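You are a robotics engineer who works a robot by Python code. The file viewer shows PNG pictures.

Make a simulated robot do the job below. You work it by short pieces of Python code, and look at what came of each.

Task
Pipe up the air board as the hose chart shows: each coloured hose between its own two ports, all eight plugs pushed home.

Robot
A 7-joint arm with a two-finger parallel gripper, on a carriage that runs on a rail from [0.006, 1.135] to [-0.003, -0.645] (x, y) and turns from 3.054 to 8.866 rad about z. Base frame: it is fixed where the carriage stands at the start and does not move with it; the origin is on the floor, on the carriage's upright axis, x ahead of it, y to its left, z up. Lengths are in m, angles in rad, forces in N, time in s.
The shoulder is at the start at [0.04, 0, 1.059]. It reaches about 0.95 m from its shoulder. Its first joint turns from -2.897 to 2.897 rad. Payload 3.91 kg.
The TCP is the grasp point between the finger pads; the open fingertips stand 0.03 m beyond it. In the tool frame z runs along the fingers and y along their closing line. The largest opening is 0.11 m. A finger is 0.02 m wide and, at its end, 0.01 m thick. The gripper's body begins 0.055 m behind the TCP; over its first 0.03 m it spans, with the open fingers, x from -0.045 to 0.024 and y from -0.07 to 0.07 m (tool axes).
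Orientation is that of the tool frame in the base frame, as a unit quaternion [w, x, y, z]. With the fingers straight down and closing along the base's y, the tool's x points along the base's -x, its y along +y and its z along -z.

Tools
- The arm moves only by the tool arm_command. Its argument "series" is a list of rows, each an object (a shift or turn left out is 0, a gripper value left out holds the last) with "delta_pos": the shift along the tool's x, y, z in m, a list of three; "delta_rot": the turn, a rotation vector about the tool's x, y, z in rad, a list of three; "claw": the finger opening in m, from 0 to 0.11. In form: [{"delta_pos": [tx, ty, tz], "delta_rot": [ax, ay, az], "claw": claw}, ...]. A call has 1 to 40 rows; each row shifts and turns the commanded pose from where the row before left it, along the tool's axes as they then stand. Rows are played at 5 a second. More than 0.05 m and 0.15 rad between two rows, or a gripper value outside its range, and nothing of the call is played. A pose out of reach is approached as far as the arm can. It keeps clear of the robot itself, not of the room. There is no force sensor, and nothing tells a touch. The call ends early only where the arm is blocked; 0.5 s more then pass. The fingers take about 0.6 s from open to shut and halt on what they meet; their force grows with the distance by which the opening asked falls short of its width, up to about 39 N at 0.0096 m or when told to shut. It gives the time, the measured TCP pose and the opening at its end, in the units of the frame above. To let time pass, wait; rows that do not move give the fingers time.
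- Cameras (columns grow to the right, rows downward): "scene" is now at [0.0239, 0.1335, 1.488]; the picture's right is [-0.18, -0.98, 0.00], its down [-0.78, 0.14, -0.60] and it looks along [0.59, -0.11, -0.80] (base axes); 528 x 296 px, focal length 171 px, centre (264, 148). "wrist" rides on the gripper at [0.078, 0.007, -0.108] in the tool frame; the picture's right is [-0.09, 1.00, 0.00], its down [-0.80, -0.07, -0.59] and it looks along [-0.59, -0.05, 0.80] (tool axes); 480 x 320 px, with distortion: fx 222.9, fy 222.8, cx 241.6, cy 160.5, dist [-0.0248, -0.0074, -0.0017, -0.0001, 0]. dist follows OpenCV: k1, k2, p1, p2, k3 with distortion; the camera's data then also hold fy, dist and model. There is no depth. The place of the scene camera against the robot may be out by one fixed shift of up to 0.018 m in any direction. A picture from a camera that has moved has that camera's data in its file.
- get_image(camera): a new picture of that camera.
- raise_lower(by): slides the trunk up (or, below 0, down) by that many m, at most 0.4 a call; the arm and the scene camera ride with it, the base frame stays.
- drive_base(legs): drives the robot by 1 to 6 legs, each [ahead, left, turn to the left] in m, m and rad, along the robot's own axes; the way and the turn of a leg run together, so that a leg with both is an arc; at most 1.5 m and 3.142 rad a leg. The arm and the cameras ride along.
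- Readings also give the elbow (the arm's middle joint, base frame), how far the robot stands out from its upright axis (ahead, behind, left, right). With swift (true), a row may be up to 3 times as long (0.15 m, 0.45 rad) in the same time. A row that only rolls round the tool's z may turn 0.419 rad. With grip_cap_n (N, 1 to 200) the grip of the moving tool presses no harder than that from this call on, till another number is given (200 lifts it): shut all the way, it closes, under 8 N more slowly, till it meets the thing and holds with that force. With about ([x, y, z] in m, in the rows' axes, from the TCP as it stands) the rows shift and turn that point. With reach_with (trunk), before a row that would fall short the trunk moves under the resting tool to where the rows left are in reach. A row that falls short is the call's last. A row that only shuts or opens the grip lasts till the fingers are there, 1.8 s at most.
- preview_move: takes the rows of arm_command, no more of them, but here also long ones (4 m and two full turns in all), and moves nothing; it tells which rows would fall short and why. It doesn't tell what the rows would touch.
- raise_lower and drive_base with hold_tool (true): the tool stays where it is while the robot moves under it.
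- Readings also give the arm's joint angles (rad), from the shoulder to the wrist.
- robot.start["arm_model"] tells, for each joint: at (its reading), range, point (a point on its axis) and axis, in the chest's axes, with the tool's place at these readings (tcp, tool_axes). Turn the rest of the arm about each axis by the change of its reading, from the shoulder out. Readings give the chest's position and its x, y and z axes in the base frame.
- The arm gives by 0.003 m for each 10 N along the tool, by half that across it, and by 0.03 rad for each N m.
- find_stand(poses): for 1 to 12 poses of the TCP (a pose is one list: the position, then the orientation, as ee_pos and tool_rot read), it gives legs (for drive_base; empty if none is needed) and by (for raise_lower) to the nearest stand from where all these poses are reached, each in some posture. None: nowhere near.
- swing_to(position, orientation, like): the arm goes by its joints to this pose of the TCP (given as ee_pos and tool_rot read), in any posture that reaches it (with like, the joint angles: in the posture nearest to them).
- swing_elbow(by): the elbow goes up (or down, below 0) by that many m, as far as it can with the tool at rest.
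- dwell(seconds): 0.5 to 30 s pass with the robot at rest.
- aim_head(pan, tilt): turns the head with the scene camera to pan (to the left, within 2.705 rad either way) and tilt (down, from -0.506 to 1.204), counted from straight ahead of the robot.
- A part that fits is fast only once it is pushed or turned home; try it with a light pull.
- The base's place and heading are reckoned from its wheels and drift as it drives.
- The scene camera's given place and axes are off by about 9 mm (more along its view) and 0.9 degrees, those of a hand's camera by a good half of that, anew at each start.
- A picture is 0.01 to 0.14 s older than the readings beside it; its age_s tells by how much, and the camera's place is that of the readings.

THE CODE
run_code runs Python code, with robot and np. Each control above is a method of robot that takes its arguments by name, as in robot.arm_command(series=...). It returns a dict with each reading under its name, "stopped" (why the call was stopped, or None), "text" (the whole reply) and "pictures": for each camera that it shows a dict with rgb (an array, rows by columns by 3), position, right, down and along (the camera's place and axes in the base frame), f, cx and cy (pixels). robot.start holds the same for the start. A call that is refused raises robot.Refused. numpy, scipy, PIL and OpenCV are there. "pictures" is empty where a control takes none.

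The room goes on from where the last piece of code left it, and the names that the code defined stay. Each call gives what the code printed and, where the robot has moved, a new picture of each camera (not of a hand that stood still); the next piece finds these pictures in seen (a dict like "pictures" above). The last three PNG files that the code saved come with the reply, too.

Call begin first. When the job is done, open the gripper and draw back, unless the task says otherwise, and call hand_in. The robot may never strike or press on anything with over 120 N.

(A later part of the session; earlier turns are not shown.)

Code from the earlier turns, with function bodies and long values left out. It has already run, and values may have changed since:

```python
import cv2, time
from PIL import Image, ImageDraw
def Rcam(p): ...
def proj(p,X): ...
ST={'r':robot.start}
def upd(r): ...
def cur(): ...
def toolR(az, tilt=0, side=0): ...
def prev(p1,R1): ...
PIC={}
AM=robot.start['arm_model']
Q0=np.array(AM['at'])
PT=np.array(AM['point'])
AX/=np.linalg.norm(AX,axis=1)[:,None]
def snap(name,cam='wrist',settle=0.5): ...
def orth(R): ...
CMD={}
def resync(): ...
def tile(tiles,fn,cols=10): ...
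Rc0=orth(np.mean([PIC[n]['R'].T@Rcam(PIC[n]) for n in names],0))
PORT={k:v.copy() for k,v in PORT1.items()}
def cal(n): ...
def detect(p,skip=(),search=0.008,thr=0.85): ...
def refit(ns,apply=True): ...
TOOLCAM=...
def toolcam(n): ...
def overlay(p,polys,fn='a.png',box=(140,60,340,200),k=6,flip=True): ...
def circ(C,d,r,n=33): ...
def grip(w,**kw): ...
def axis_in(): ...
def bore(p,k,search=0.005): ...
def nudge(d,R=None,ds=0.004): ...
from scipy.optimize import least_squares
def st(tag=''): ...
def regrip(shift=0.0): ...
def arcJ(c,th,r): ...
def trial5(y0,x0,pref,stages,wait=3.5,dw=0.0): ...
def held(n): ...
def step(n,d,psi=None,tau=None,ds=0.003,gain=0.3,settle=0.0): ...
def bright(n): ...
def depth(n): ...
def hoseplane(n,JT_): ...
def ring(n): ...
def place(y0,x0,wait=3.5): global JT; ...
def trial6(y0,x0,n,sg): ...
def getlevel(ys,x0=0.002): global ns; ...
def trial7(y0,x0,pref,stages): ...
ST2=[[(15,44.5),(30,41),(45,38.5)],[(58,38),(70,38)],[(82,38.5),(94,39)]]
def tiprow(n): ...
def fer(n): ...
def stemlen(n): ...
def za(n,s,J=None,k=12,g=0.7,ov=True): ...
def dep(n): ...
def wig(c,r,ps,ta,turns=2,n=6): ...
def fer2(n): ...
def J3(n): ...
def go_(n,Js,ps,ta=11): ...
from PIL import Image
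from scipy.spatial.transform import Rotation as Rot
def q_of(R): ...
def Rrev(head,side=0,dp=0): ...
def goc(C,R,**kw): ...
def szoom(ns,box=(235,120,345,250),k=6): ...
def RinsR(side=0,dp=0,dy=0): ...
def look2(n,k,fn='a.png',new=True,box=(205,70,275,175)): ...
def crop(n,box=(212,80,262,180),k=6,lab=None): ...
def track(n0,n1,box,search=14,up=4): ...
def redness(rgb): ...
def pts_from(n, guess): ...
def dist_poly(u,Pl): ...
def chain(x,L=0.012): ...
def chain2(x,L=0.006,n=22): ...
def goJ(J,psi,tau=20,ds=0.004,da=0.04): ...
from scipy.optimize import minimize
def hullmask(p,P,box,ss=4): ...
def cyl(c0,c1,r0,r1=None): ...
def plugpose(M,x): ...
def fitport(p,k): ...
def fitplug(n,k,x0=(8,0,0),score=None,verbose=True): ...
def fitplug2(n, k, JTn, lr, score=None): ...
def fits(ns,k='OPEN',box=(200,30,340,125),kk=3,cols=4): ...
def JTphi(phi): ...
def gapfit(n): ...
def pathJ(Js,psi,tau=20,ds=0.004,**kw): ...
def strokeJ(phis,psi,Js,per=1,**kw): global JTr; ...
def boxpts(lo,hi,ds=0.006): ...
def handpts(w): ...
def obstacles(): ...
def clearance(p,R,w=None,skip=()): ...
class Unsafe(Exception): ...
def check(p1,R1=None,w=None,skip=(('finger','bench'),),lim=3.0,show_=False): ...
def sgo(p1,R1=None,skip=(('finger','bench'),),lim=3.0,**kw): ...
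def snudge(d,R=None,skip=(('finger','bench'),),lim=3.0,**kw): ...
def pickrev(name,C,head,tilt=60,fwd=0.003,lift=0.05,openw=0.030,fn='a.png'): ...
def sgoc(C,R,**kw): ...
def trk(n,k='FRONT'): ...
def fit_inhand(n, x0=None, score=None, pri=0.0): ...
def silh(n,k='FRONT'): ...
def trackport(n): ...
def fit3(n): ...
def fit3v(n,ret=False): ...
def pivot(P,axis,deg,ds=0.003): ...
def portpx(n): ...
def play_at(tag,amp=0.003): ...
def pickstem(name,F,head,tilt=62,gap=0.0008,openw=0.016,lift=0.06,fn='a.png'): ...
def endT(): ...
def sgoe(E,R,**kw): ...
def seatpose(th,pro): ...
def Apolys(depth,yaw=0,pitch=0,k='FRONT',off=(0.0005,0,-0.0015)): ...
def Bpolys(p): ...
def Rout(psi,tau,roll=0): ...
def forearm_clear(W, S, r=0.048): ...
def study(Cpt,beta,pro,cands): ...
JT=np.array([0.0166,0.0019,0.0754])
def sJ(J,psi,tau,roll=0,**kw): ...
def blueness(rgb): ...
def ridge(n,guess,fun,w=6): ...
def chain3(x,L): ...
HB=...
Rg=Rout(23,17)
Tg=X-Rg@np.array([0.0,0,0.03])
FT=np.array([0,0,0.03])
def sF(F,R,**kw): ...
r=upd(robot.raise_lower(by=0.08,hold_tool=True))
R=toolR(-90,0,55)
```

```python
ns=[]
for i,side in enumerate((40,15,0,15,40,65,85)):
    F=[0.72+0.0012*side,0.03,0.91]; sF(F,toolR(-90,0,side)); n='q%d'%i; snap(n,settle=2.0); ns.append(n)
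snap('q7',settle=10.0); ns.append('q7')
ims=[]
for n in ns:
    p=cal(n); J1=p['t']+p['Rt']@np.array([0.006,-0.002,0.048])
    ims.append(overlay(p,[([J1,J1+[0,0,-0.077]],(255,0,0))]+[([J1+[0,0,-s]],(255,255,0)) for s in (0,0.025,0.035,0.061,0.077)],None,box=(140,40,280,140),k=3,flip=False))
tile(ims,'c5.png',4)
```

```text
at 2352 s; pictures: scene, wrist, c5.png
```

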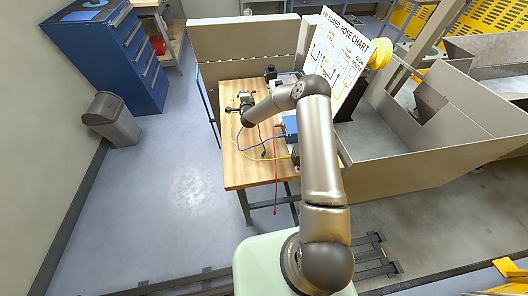

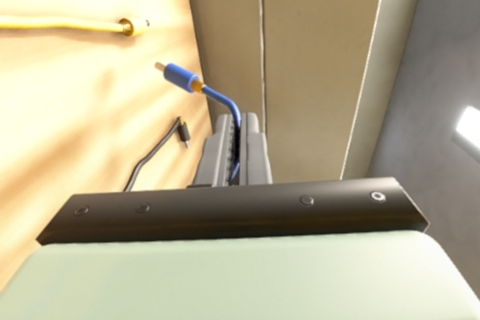

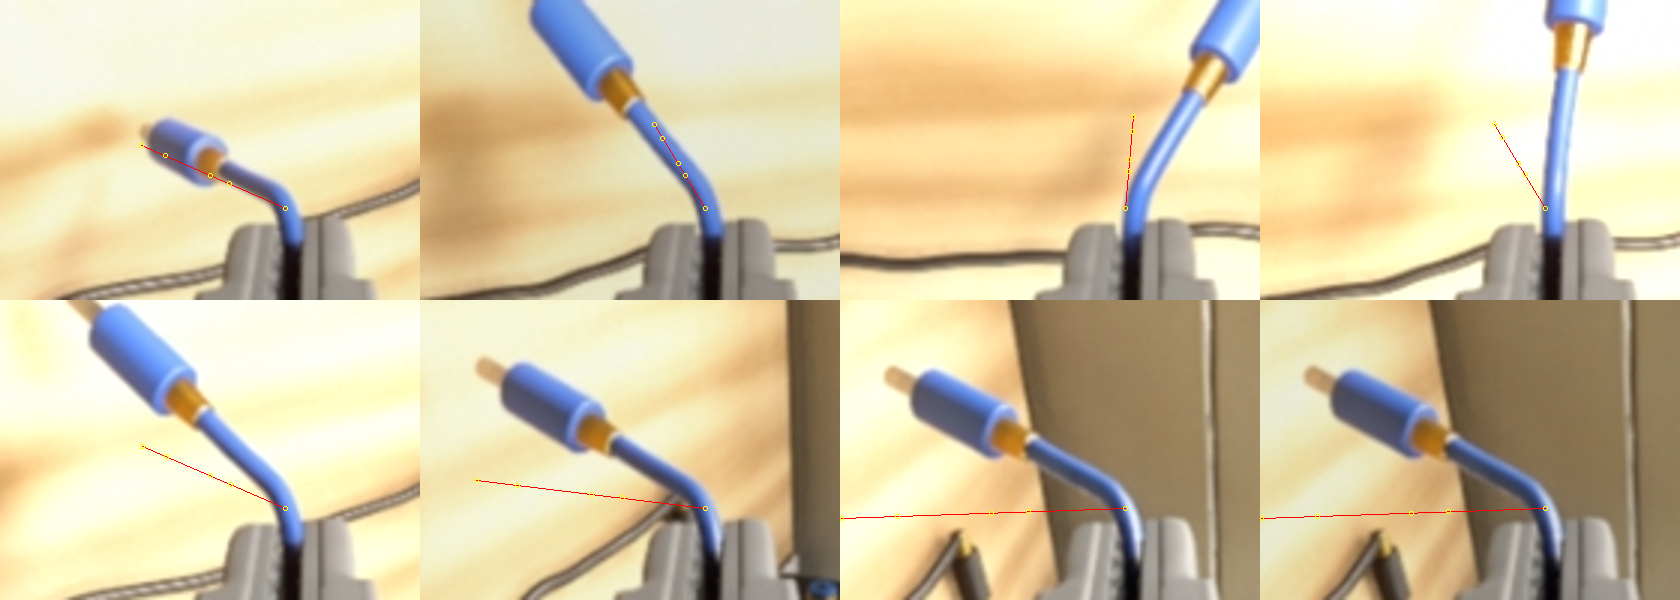

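```python
tile([Image.fromarray(PIC[n]['rgb']).crop((80,0,400,190)).resize((640,380),Image.BICUBIC) for n in ('g6','q0','q1','q2','q3','q4')],'c6.png',3)
for n in ('g6','q0','q1','q2','q3','q4','q5','q6'):
    p=cal(n); print(n,(p['t']+p['Rt']@FT).round(3),p['w'])
```

```text
g6 [0.74  0.04  0.901] 0.0048
q0 [0.768 0.03  0.911] 0.0048
q1 [0.738 0.03  0.91 ] 0.0048
q2 [0.721 0.028 0.911] 0.0048
q3 [0.738 0.029 0.911] 0.0048
q4 [0.769 0.031 0.911] 0.0048
q5 [0.798 0.032 0.91 ] 0.0048
q6 [0.821 0.029 0.91 ] 0.0048
at 2352 s; pictures: c6.png
```

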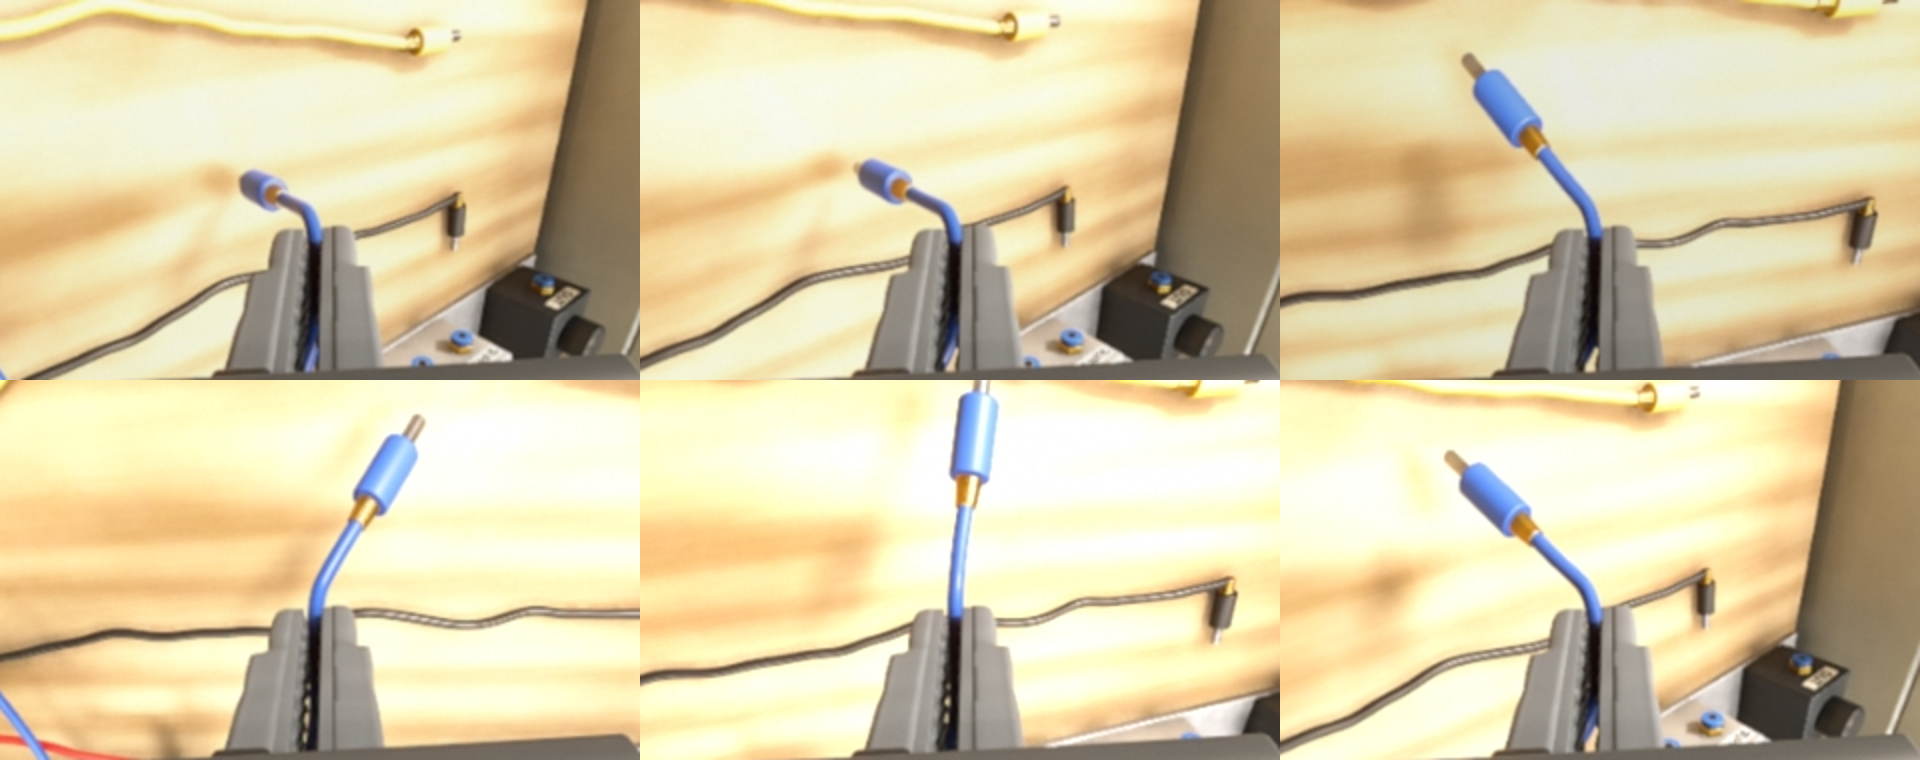

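```python
sF([0.83,0.0,0.91],Rout(10,15,-55)); snap('q8',settle=1.0)
sF([0.83,-0.01,0.89],Rout(15,10,-25)); snap('q9',settle=1.0)
sF([0.83,-0.01,0.89],Rout(15,10,0)); snap('q10',settle=1.0)
tile([crop(n,box=(170,30,330,150),k=4) for n in ('q8','q9','q10')],'c7.png',3); print(ST['r']['joint angles'])
```

```text
[0.447, 1.367, 1.066, 1.525, 0.251, -1.192, 2.023]
at 2360 s; pictures: scene, wrist, c7.png
```

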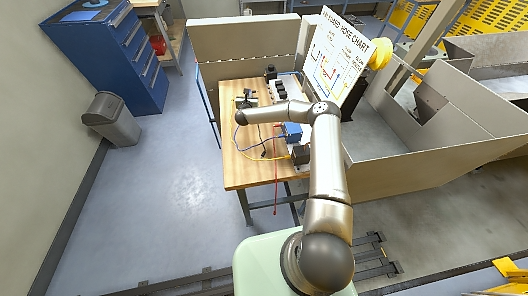

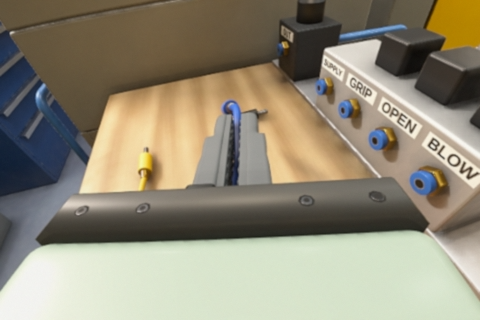

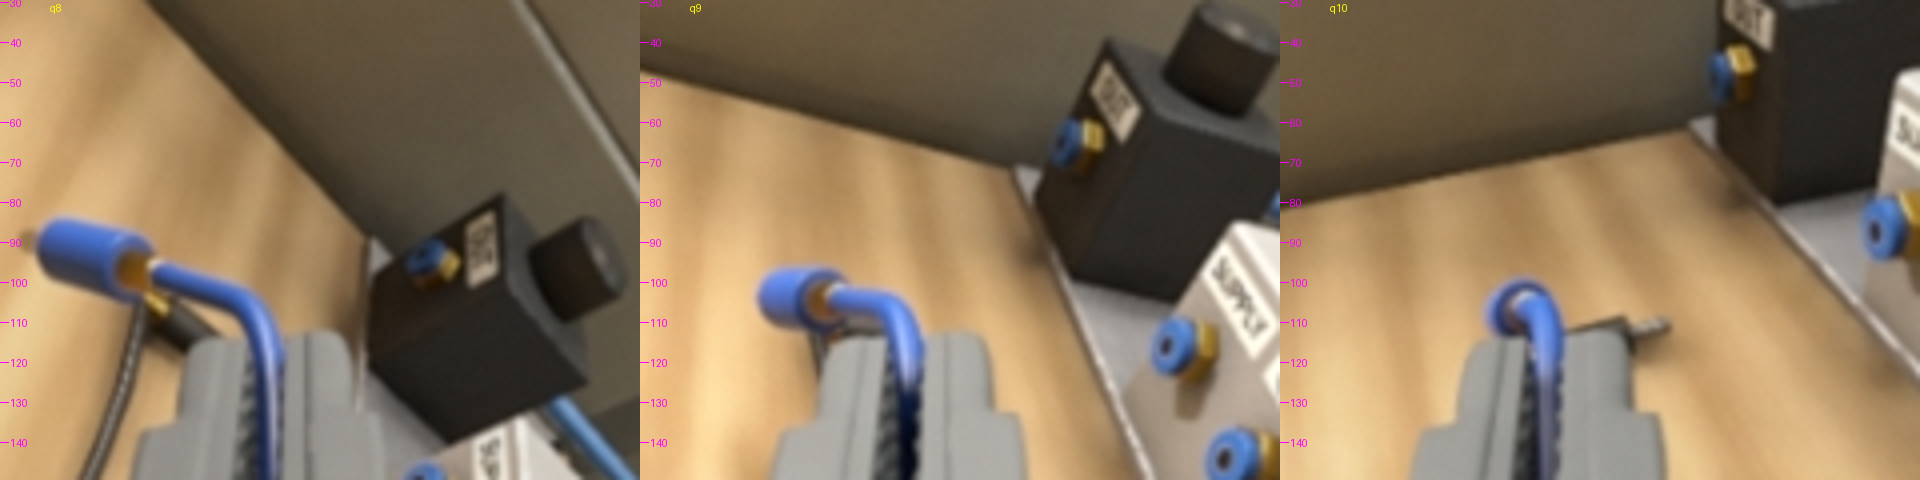

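```python
r=upd(robot.swing_elbow(by=0.15)); resync(); print(r['elbow'],r['joint angles'])
snap('q10',settle=1.0)
def bmask(im): return np.clip((blueness(im)-0.05)/0.15,0,1)
def dirv(a,b): return np.array([np.sin(np.radians(a))*np.cos(np.radians(b)),np.sin(np.radians(b)),np.cos(np.radians(a))*np.cos(np.radians(b))])
def fit_stiff(n,J1,L1,x0,score=bmask,box=(140,0,310,113),free=False):
    p=toolcam(n); S_=score(p['rgb'][box[1]:box[3],box[0]:box[2]])
    def model(x):
        d=dirv(x[0],x[1]); J=J1+(x[2:5]/1000 if free else 0); return J,d
    def f(x):
        J,d=model(x); m=np.maximum(hullmask(p,cyl(J+d*(L1+0.010),J+d*(L1+0.036),0.00735),box,2),hullmask(p,cyl(J,J+d*L1,0.003),box,2))
        m=cv2.resize(cv2.GaussianBlur(m,(0,0),1.5),S_.shape[::-1],interpolation=cv2.INTER_AREA)/255.
        return -(m*(S_-0.5)).sum()
    x0=np.array(x0,float); r=minimize(f,x0,method='Nelder-Mead',options=dict(xatol=0.05,fatol=0.02,initial_simplex=x0+np.r_[np.zeros((1,len(x0))),np.diag([4,4,2,2,2][:len(x0)])]))
    return r.x,r.fun
# clicked points (tip, ferrule end, kink) in the upright poses
PTS={'q1':[(80+(1467-1280)/2,57/2),(80+(1541-1280)/2,151/2)],'q2':[(80+420/2,(418-380)/2),(80+360/2,(524-380)/2)],'q4':[(80+(1449-1280)/2,(454-380)/2),(80+(1534-1280)/2,(537-380)/2)],
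     'q5':[(140+(481-420)/3,40+(364-300)/3),(140+(613-420)/3,40+(440-300)/3)],'q6':[(140+(890-840)/3,40+(373-300)/3),(140+(1032-840)/3,40+(440-300)/3)]}
def res(x):
    o=[]
    for k,(n,(t_,f_)) in enumerate(PTS.items()):
        d=dirv(x[4+2*k],x[5+2*k]); J=x[:3]/1000; uv=proj(TOOLCAM,np.array([J+d*(x[3]/1000+0.052),J+d*x[3]/1000])); o+=list(uv[0]-t_)+list(uv[1]-f_)
    return np.r_[o,(proj(TOOLCAM,x[:3]/1000)[0]-[235.5,101])/2,(np.linalg.norm(x[:3]-[0,0,30])-20)/3]
rr=least_squares(res,np.r_[6,0,48,25,[30,-20,30,20,15,-30,0,-35,0,-40]]); print(rr.cost,rr.x.round(1))
J1t=rr.x[:3]/1000; L1=rr.x[3]/1000
```

```text
[0.3832, -0.0529, 1.196] [0.023, 1.025, 0.319, 1.527, 0.546, -0.965, 2.588]
7.40204688907234 [  8.8  -0.1  48.   32.1  45.5 -35.1  42.7  33.6  44.8 -41.8  29.6 -51.   30.  -53.7]
at 2363 s; pictures: scene, wrist
```

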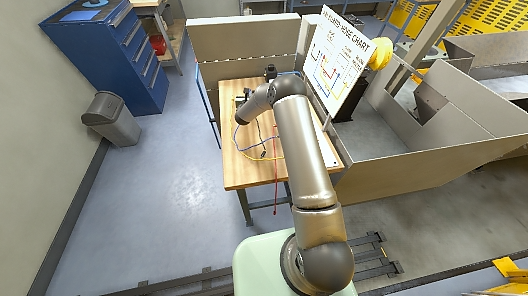

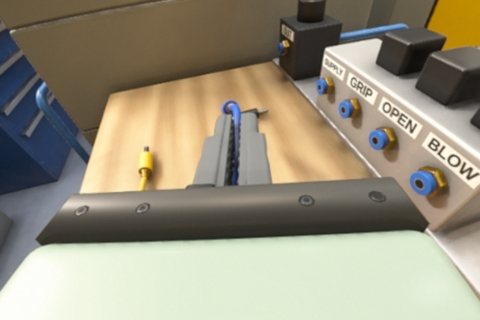

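```python
L1=0.029
x,f_=fit_stiff('q10',J1t,L1,(-24,-3)); print(x,f_)
def tip_t(x): return J1t+dirv(x[0],x[1])*(L1+0.052)
PG=PORT['GRIP']+[0,0,-0.0005]; print(PG)
R=Rout(62,8); dW=R@dirv(*x); print(dW)
sgo(PG-dW*0.04-R@tip_t(x)+[0,0.01,0.01],R,ds=0.015,da=0.1); snap('u0',settle=2.0); x,f_=fit_stiff('u0',J1t,L1,x); print(x,f_); dW=R@dirv(*x)
sgo(PG-dW*0.015-R@tip_t(x),R,ds=0.008); snap('u1',settle=2.0); x,f_=fit_stiff('u1',J1t,L1,x); print(x,f_)
def spolys(p,x,k='GRIP'):
    d=p['Rt']@dirv(x[0],x[1]); J=p['t']+p['Rt']@J1t
    return [(circ(J+d*(L1+s),d,r_),(255,0,255)) for s,r_ in((0.010,0.00735),(0.036,0.00735),(0.052,0.003))]+[(circ(PORT[k],axis_in(),r_),(0,255,0)) for r_ in (0.0035,0.0085)]
tile([overlay(cal(n),pl,None,box=(195,75,275,135),k=8,flip=False) for n,pl in (('u0',[]),('u1',[]),('u1',spolys(cal('u1'),x)))],'c8.png',3); print(ST['r']['joint angles'])
```

```text
[-26.8271 -11.2122] -23.912487811514048
[ 0.8687 -0.1274  0.8499]
[ 0.5497 -0.6197 -0.5602]
[-25.3675 -15.9004] -59.61292566018822
[-25.5603 -17.9095] -66.8988060367091
[-0.155, 1.283, 0.354, 0.948, 1.281, -1.508, 2.173]
at 2372 s; pictures: scene, wrist, c8.png
```

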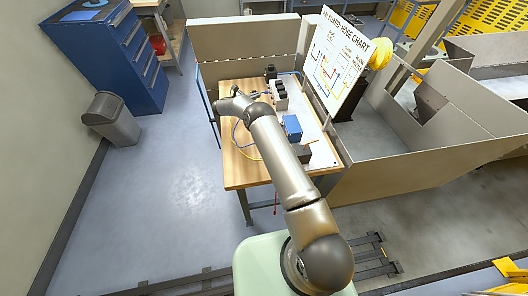

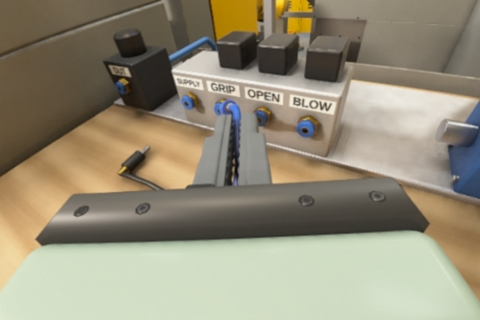

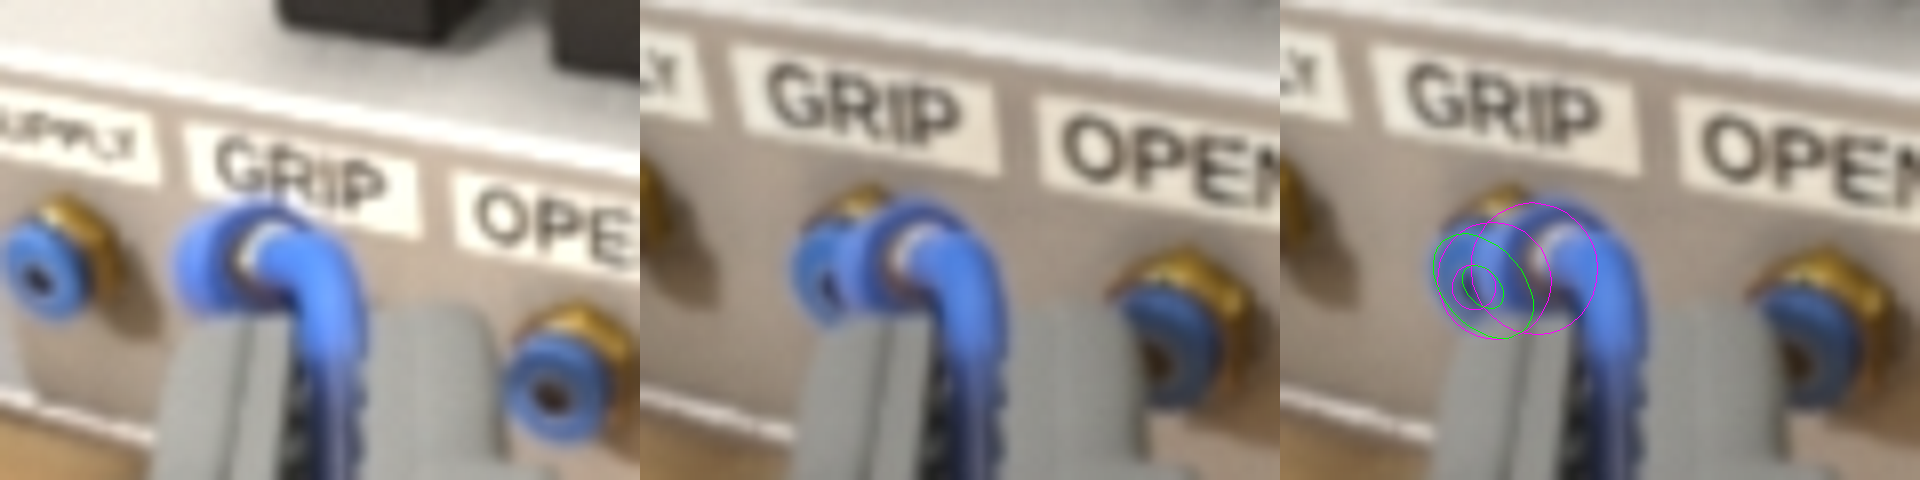

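```python
p=snap('k0'); s=snap('k0s','scene',settle=0)
Image.fromarray(p['rgb']).resize((1440,960),Image.BICUBIC).save('k0w.png')
Image.fromarray(s['rgb']).resize((1584,888),Image.BICUBIC).save('k0s.png')
print(cur(), J1t, L1, JT, FT)
print(ST2)
```

```text
(array([ 0.787 , -0.0231,  0.8977]), array([[ 0.059 , -0.8811,  0.4693],
       [-0.124 , -0.473 , -0.8723],
       [ 0.9905, -0.0067, -0.1372]])) [ 0.0088 -0.0001  0.048 ] 0.029 [0.0166 0.0019 0.0754] [0.   0.   0.03]
[[(15, 44.5), (30, 41), (45, 38.5)], [(58, 38), (70, 38)], [(82, 38.5), (94, 39)]]
at 2372 s; pictures: scene, wrist, k0w.png, k0s.png
```

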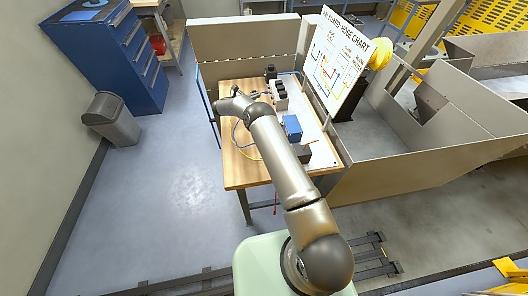

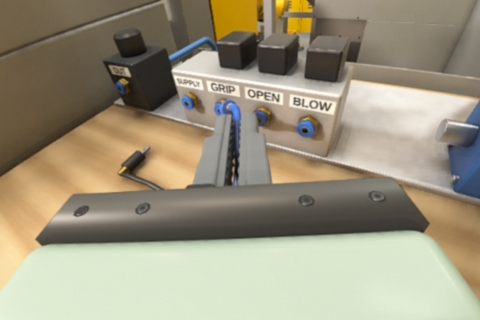

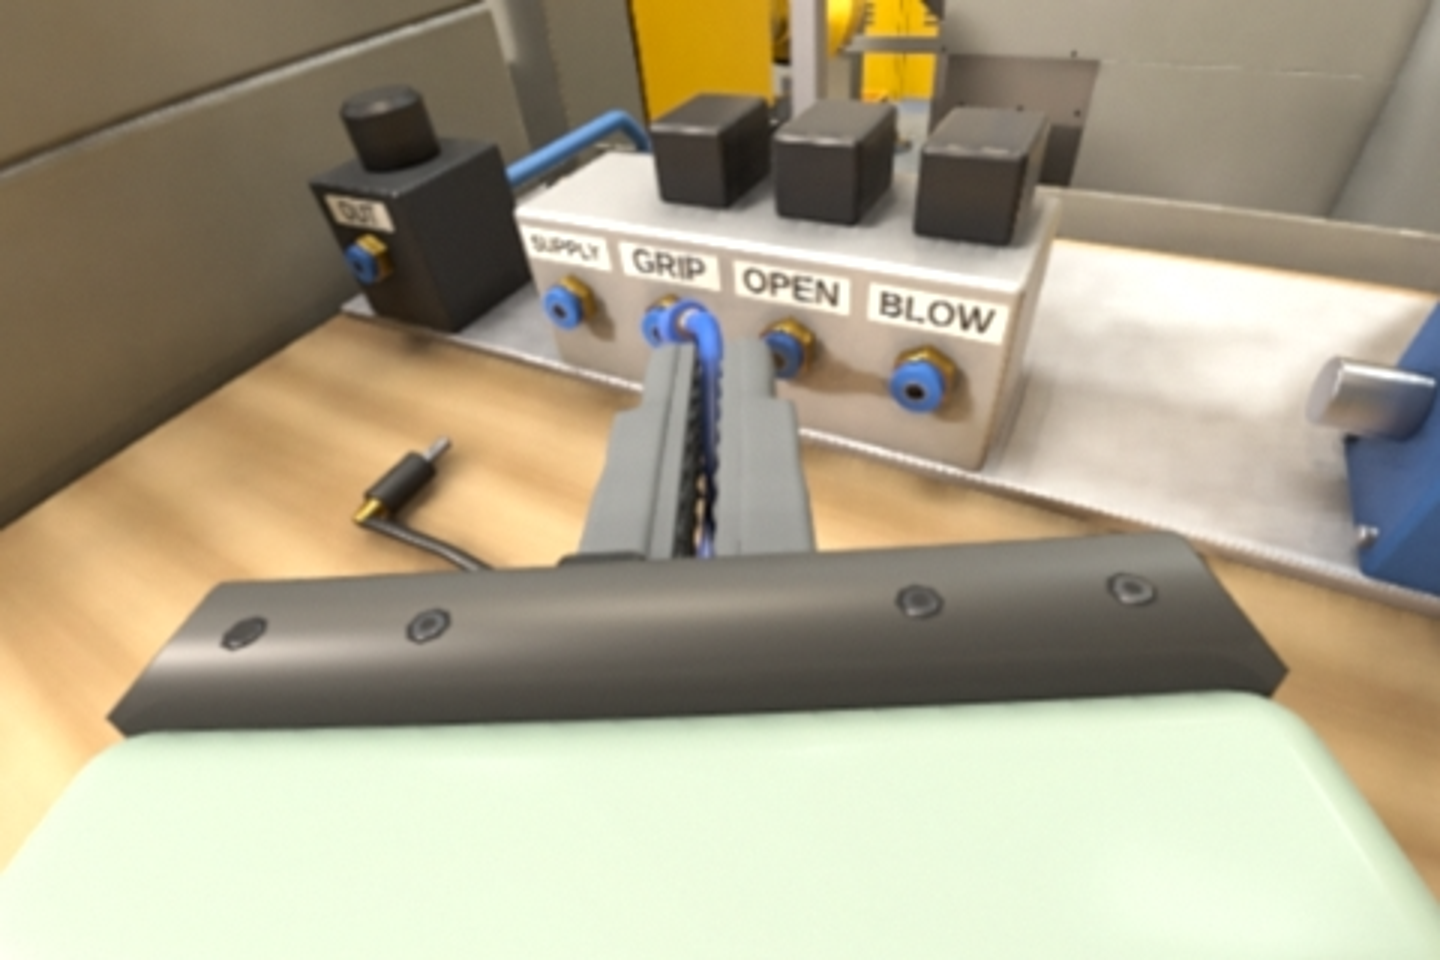

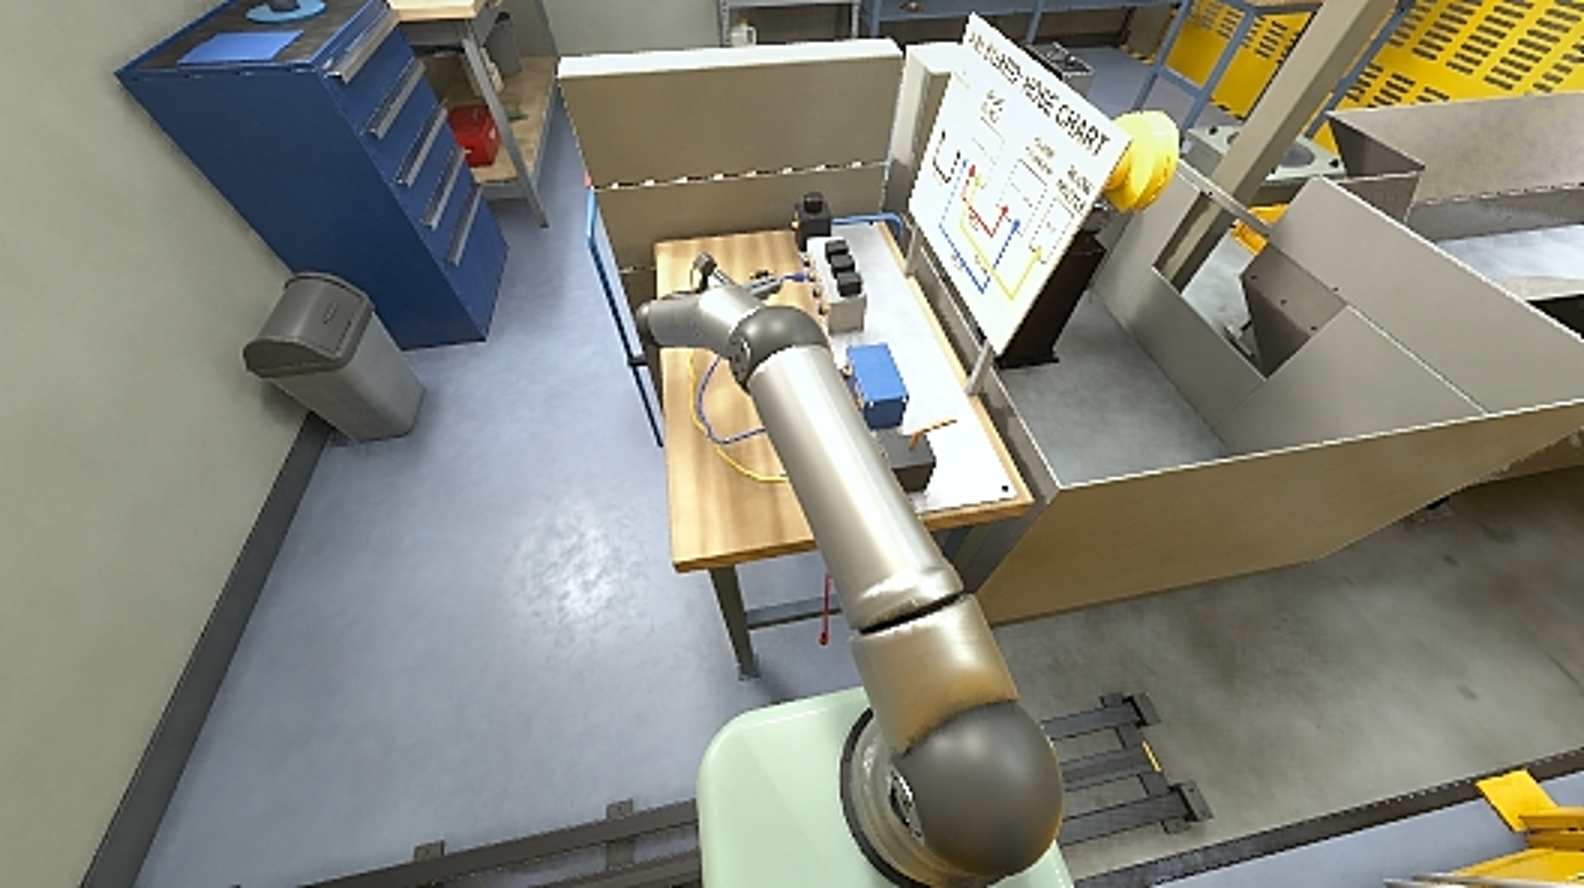

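```python
def stiffpolys(p,x):
    d=p['Rt']@dirv(x[0],x[1]); J=p['t']+p['Rt']@J1t; J0=J+d*L1
    return [(np.array([J,J0]),(255,255,0))]+[(circ(J0+d*s,d,r_),(0,255,255)) for s,r_ in((0.010,0.00735),(0.036,0.00735),(0.052,0.003))]
p=cal('k0'); a=axis_in(); print(a)
for x in [(-25,-10),(-25.6,-17.9)]:
    print(x, ((p['t']+p['Rt']@tip_t(x)-PORT['GRIP'])*1000).round(1), p['Rt']@dirv(*x))
box=(200,80,260,135)
tile([overlay(p,pl,None,box=box,k=12,flip=False) for pl in ([],stiffpolys(p,(-25,-10))+[(circ(PORT['GRIP'],a,0.0037),(0,255,0)),(circ(PORT['GRIP'],a,0.0085),(0,255,0))])],'k0a.png',2)
```

```text
[-0.0112 -0.9999  0.    ]
(-25, -10) [-14.8   3.    6.6] [ 0.543  -0.6471 -0.5352]
(-25.6, -17.9) [-6.5 10.4  7.5] [ 0.6455 -0.555  -0.5247]
at 2372 s; pictures: k0a.png
```

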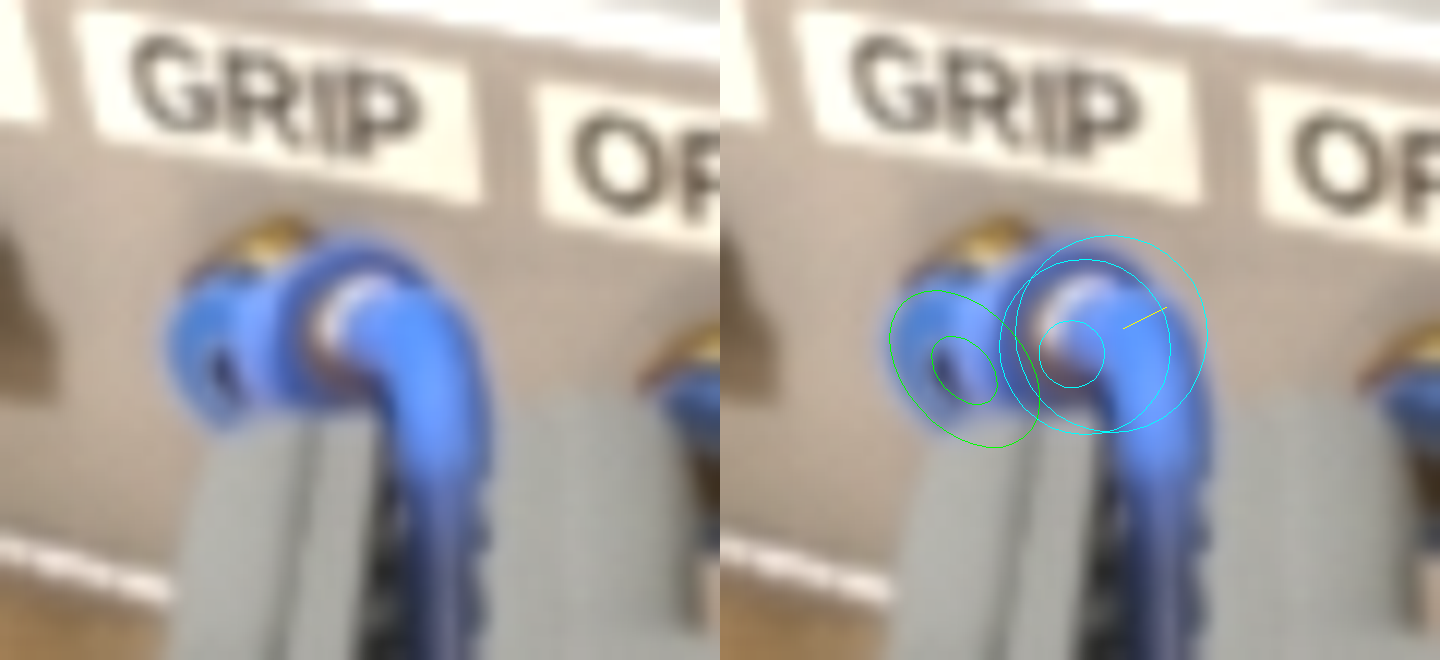

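```python
p=cal('k0'); box=(208,90,248,125)
G=[(circ(PORT['GRIP'],a,0.0037),(0,255,0))]
tile([overlay(p,stiffpolys(p,x)+G,None,box=box,k=12,flip=False) for x in [(-25.6,-17.9),(-25.6,-15),(-27,-16)]],'k0b.png',3)
for x in [(-25.6,-17.9),(-25.6,-15),(-27,-16)]:
    print(x, ((p['t']+p['Rt']@tip_t(x)-PORT['GRIP'])*1000).round(1), p['Rt']@dirv(*x))
print(p['position']-PORT['GRIP'])
```

```text
(-25.6, -17.9) [-6.5 10.4  7.5] [ 0.6455 -0.555  -0.5247]
(-25.6, -15) [-9.5  7.7  6.8] [ 0.6082 -0.5883 -0.5329]
(-27, -16) [-8.9  9.6  5.4] [ 0.6151 -0.5652 -0.5497]
[-0.1378  0.1802  0.1364]
at 2372 s; pictures: k0b.png
```

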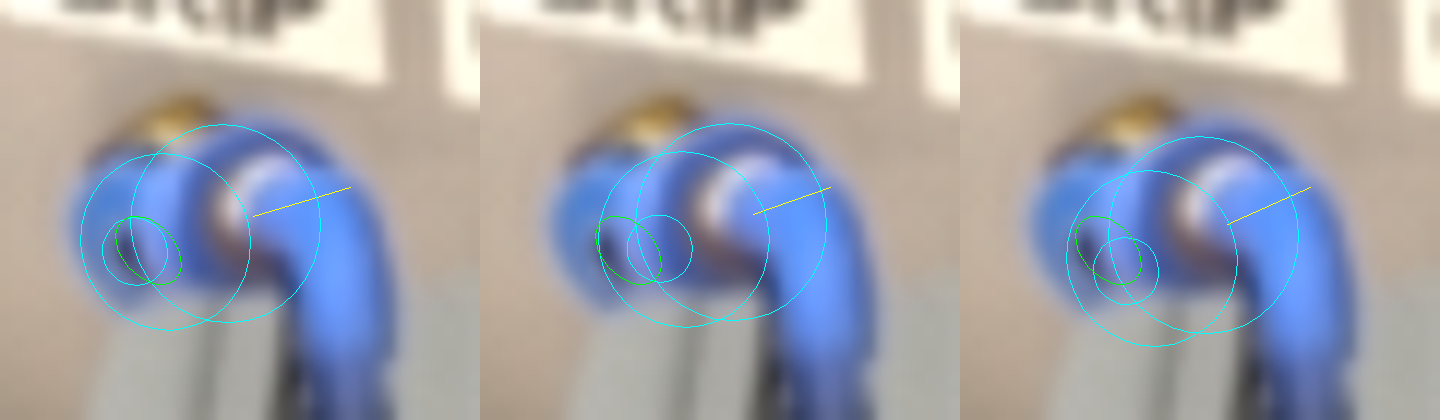

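```python
def sJ1(J,psi,tau,roll=0,**kw):
    R=Rout(psi,tau,roll); kw.setdefault('ds',0.012); kw.setdefault('da',0.06); return sgo(np.array(J)-R@J1t,R,**kw)
G0=PORT['GRIP']+[0.0005,0,-0.001]
xs=(-25,-13)
for psi,tau in [(70,2),(74,0),(78,0)]:
    R=Rout(psi,tau); d=R@dirv(*xs); T=G0-d*0.020-R@tip_t(xs)
    print(psi,tau,d.round(2),T.round(3),(T-0.205*R[:,2]).round(3),clearance(T,R)[:2])
print(ST['r']['chest position'],ST['r'].get('elbow'))
```

```text
70 2 [ 0.51 -0.74 -0.44] [ 0.801 -0.007  0.887] [0.731 0.185 0.894] [(45.6, 'body', 'bench'), (49.5, 'wrist', 'bench')]
74 0 [ 0.46 -0.79 -0.41] [ 0.809 -0.002  0.882] [0.753 0.195 0.882] [(38.9, 'body', 'bench'), (40.9, 'wrist', 'bench')]
78 0 [ 0.4  -0.82 -0.41] [0.818 0.002 0.882] [0.776 0.203 0.882] [(38.9, 'body', 'bench'), (40.9, 'wrist', 'bench')]
[-0.0002, -0.0621, 1.0278] [0.4068, 0.0144, 1.1039]
at 2372 s; pictures: none, as the robot has not moved
```

```python
snudge([-0.012,0.02,0.008],ds=0.01)
r=upd(robot.drive_base(legs=[[0,0.17,0]],hold_tool=True)); resync(); print(r['text'])
R=Rout(74,0); d=R@dirv(*xs); T=G0-d*0.025-R@tip_t(xs)
print(prev(T,R))
```

```text
time_s: 2377.9
ee_pos: [0.7719, 0.0038, 0.9066]
tool_rot: [0.335, 0.65, -0.385, 0.563]
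grip_width: 0.0048
joint angles: [0.075, 1.129, 0.293, 1.244, 1.19, -1.344, 2.311]
elbow: [0.3978, 0.1033, 1.1568]
trunk travel left (down, up): [-0.473, 0.117]
robot x, y, heading: [0.0011, 0.1164, 0.018]
stands out: [0.797, 0.209, 1.233, 0.971]
chest position: [0.0003, 0.1145, 1.0279]
chest axes: [[0.9999, 0.0136, -0.0002], [-0.0136, 0.9999, 0.0], [0.0002, 0.0, 1.0]]
head pan, tilt: [-0.213, 0.946]
every row is in reach
at 2378 s; pictures: scene, wrist
```

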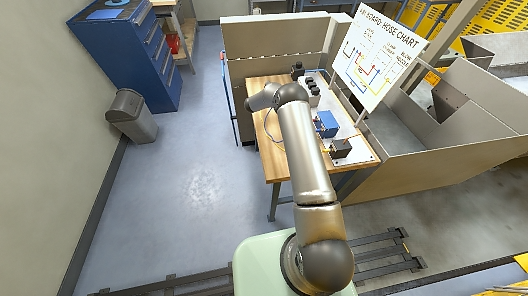

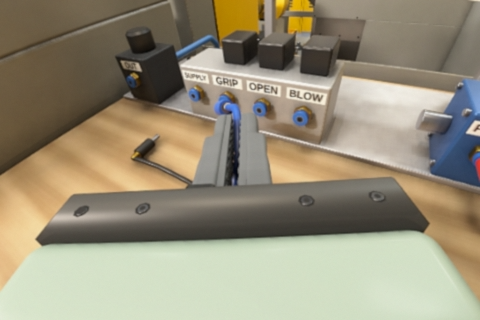

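```python
T=G0-d*0.03-R@tip_t(xs)
sgo(T,R,ds=0.008,da=0.04)
snap('k1'); p=cal('k1')
for k in ['SUPPLY','GRIP','OPEN','BLOW']:
    X,s_=bore(p,k); print(k,((X-PORT[k])*1000).round(1),round(s_,2))
box=(190,75,290,135)
Gp=[(circ(PORT[k],a,0.0037),(0,255,0)) for k in ['SUPPLY','GRIP','OPEN']]
tile([overlay(p,pl,None,box=box,k=8,flip=False) for pl in ([],stiffpolys(p,xs)+Gp)],'k1a.png',2)
```

```text
SUPPLY [-4.1  0.   1.9] 0.91
GRIP [ 9.6  0.  -4.2] 0.53
OPEN [-2.5  0.   1.6] 0.98
BLOW [-2.   0.   1.7] 0.97
at 2381 s; pictures: scene, wrist, k1a.png
```

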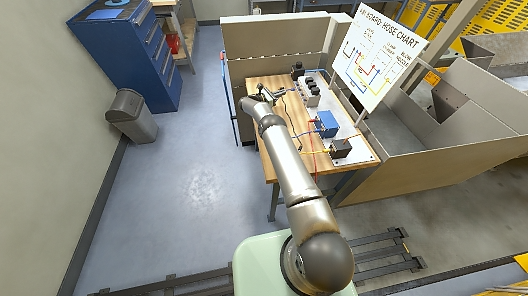

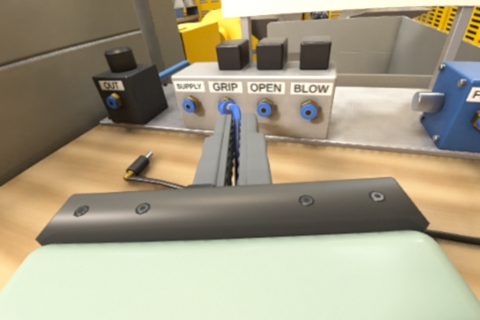

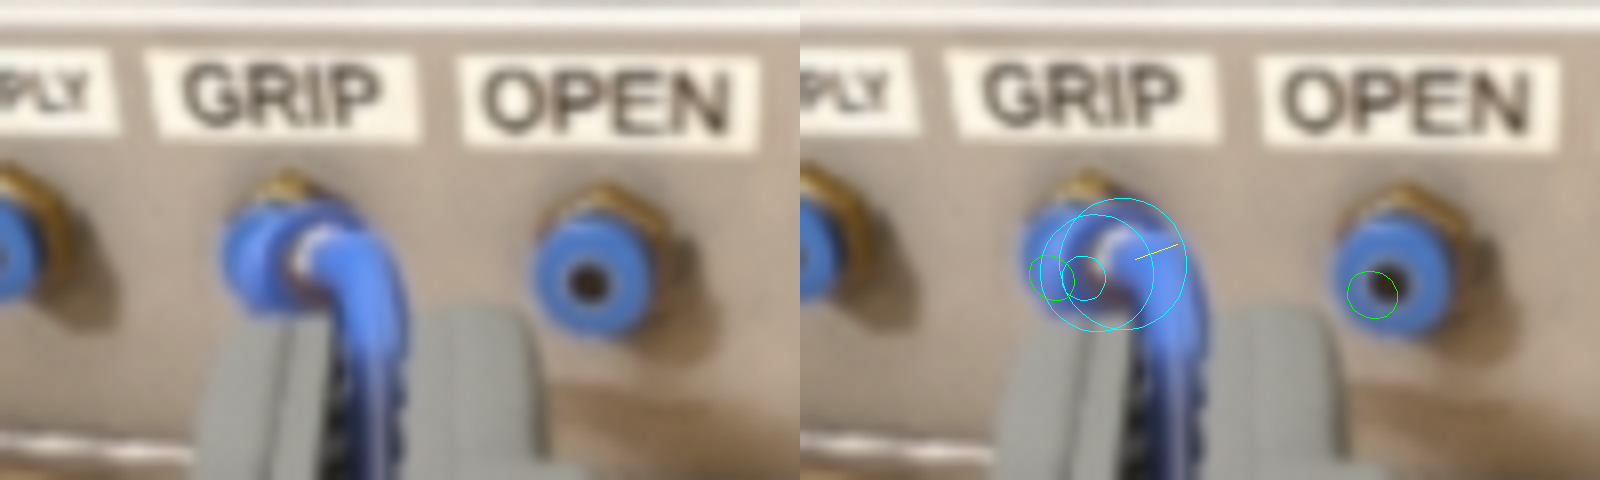

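```python
def chestR(ax=None):
    ax=np.array(ST['r']['chest axes'] if ax is None else ax,float); yaw=np.arctan2(ax[0][1]-ax[1][0],ax[0][0]+ax[1][1])
    return Rot.from_rotvec([0,0,yaw]).as_matrix()
def fk(q,chest=None,full=False,axes=None):
    R=np.eye(3);t=np.zeros(3);pts=[]
    for i in range(7):
        pts.append(R@PT[i]+t)
        Ri=Rot.from_rotvec(AX[i]*(q[i]-Q0[i])).as_matrix()
        t=R@(PT[i]-Ri@PT[i])+t; R=R@Ri
    c=np.array(ST['r']['chest position']) if chest is None else np.array(chest); C=chestR(axes)
    p=C@(R@np.array(AM['tcp'])+t)+c; Rt=C@R@np.array(AM['tool_axes']).T
    return (p,Rt,np.array(pts)@C.T+c) if full else (p,Rt)
def snap(name,cam='wrist',settle=0.5):
    if settle: upd(robot.dwell(seconds=settle))
    r=robot.get_image(camera=cam); p=dict(r['pictures'][cam])
    p['tcp'],p['R']=cur(); p['q']=list(ST['r']['joint angles']); p['chest']=list(ST['r']['chest position']); p['axes']=np.array(ST['r']['chest axes']); p['w']=ST['r']['grip_width']; PIC[name]=p; return p
def toolpose(p):
    R=orth(Rcam(p)@Rc0.T); t=p['tcp']
    if 'q' in p:
        pf,Rf=fk(p['q'],p['chest'],axes=p.get('axes',np.eye(3))); Rf=orth(Rf); rv=Rot.from_matrix(R@Rf.T).as_rotvec()
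        return 0.7*pf+0.3*t, Rot.from_rotvec(0.3*rv).as_matrix()@Rf
    return t,R
print(cur()[0],fk(ST['r']['joint angles'])[0],ST['r']['chest axes'],ST['r']['robot x, y, heading'])
resync()
snap('k1'); p=cal('k1')
for k in ['SUPPLY','OPEN','BLOW']:
    X,s_=bore(p,k); print(k,((X-PORT[k])*1000).round(1),round(s_,2))
print(detect(p).keys())
```

```text
[0.8041 0.0117 0.8849] [0.8044 0.0118 0.8856] [[0.9999, 0.0136, 0.0], [-0.0136, 0.9999, 0.0], [0.0, 0.0, 1.0]] [0.0011, 0.1165, 0.018]
SUPPLY [ 3.8  0.  -2.8] 0.93
OPEN [ 1.4  0.  -2.4] 0.98
BLOW [ 0.3  0.  -2.1] 0.98
dict_keys(['BLOW', 'OPEN', 'SUPPLY'])
at 2382 s; pictures: scene, wrist
```

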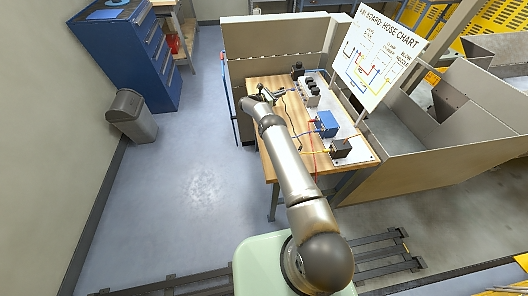

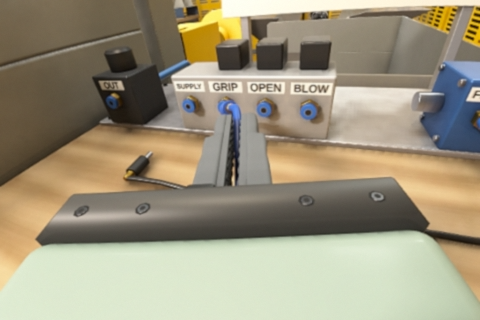

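```python
T1=CMD['p'].copy(); R1=CMD['R'].copy()
R=Rout(50,5); sgo(T1+[-0.02,-0.005,0.012],R,ds=0.008,da=0.05); snap('k2')
sgo(T1,R1,ds=0.008,da=0.05); snap('k3')
refit(['k1','k2','k3'])
p=cal('k3'); print(PORT['GRIP'])
Gp=[(circ(PORT[k],a,0.0037),(0,255,0)) for k in ['SUPPLY','GRIP','OPEN']]
box=(205,85,255,125)
tile([overlay(p,pl,None,box=box,k=10,flip=False) for pl in ([],stiffpolys(p,(-24.5,-13))+Gp,stiffpolys(p,(-24,-15))+Gp)],'k3a.png',3)
print(((p['t']+p['Rt']@tip_t((-24.5,-14))-PORT['GRIP'])*1000).round(1))
```

```text
refit [('k1', 'BLOW'), ('k1', 'OPEN'), ('k1', 'SUPPLY'), ('k2', 'BLOW'), ('k2', 'OPEN'), ('k2', 'GRIP'), ('k3', 'BLOW'), ('k3', 'OPEN'), ('k3', 'SUPPLY')] shift mm [0.8 4.4 0.3] yaw deg 0.43 cost 6.8
[ 0.8695 -0.1217  0.8507]
[-11.   26.4  11.2]
at 2388 s; pictures: scene, wrist, k3a.png
```

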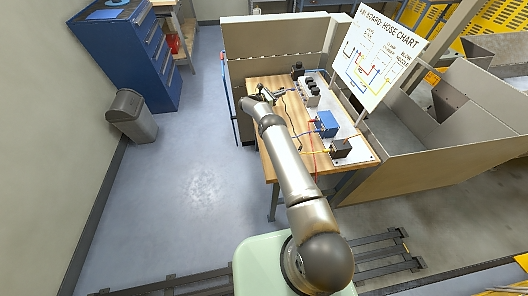

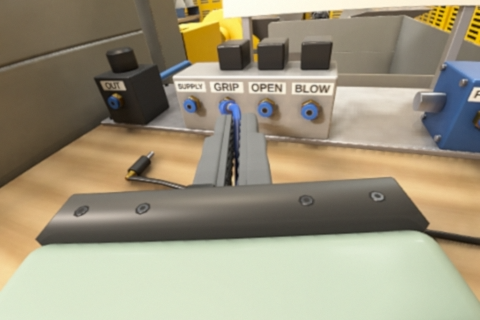

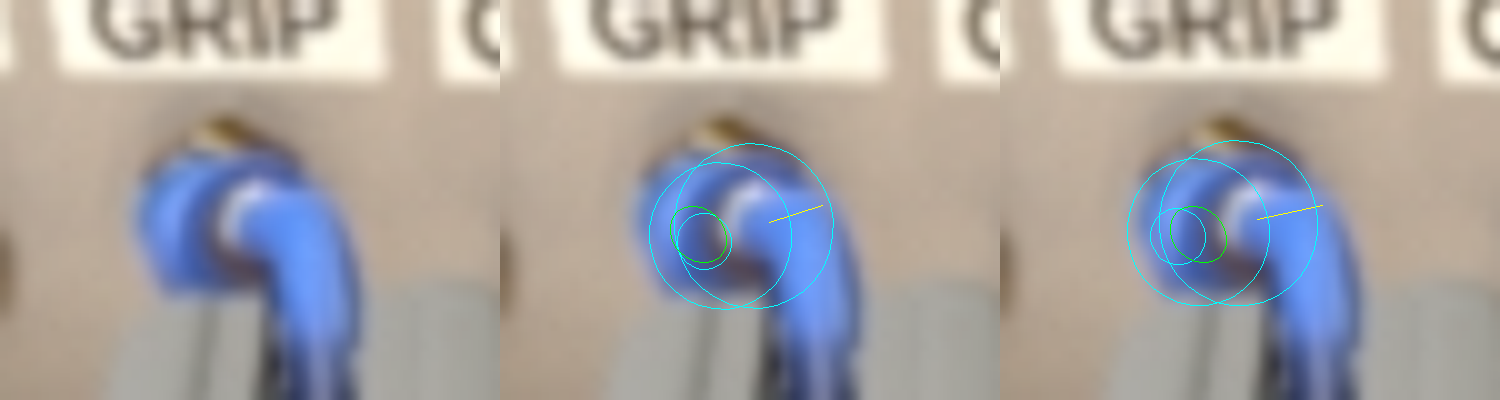

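```python
xs=(-24.3,-13); G0=PORT['GRIP']+[0,0,-0.0005]
R=Rout(74,0); d=R@dirv(*xs); ns=[]
for i,s_ in enumerate([0.012,0.005,0.001,-0.002,-0.005]):
    sgo(G0-d*s_-R@tip_t(xs),R,ds=0.003,da=0.03); n='k4_%d'%i; snap(n,settle=0); ns.append(n)
def showJ(ns,fn,k='GRIP',cols=5,box=(195,80,265,135),kk=5):
    T=[]
    for n in ns:
        p=cal(n); J=p['t']+p['Rt']@J1t; e=(J-PORT[k])*1000
        im=overlay(p,[(circ(PORT[k],axis_in(),0.0037),(0,255,0))],None,box=box,k=kk,flip=False); ImageDraw.Draw(im).text((2,2),'%s %s %.1f'%(n,e.round(0),np.linalg.norm(e)),fill=(255,0,0)); T.append(im)
    tile(T,fn,cols)
showJ(ns,'k4.png',cols=3,kk=7)
```

```text
at 2393 s; pictures: scene, wrist, k4.png
```

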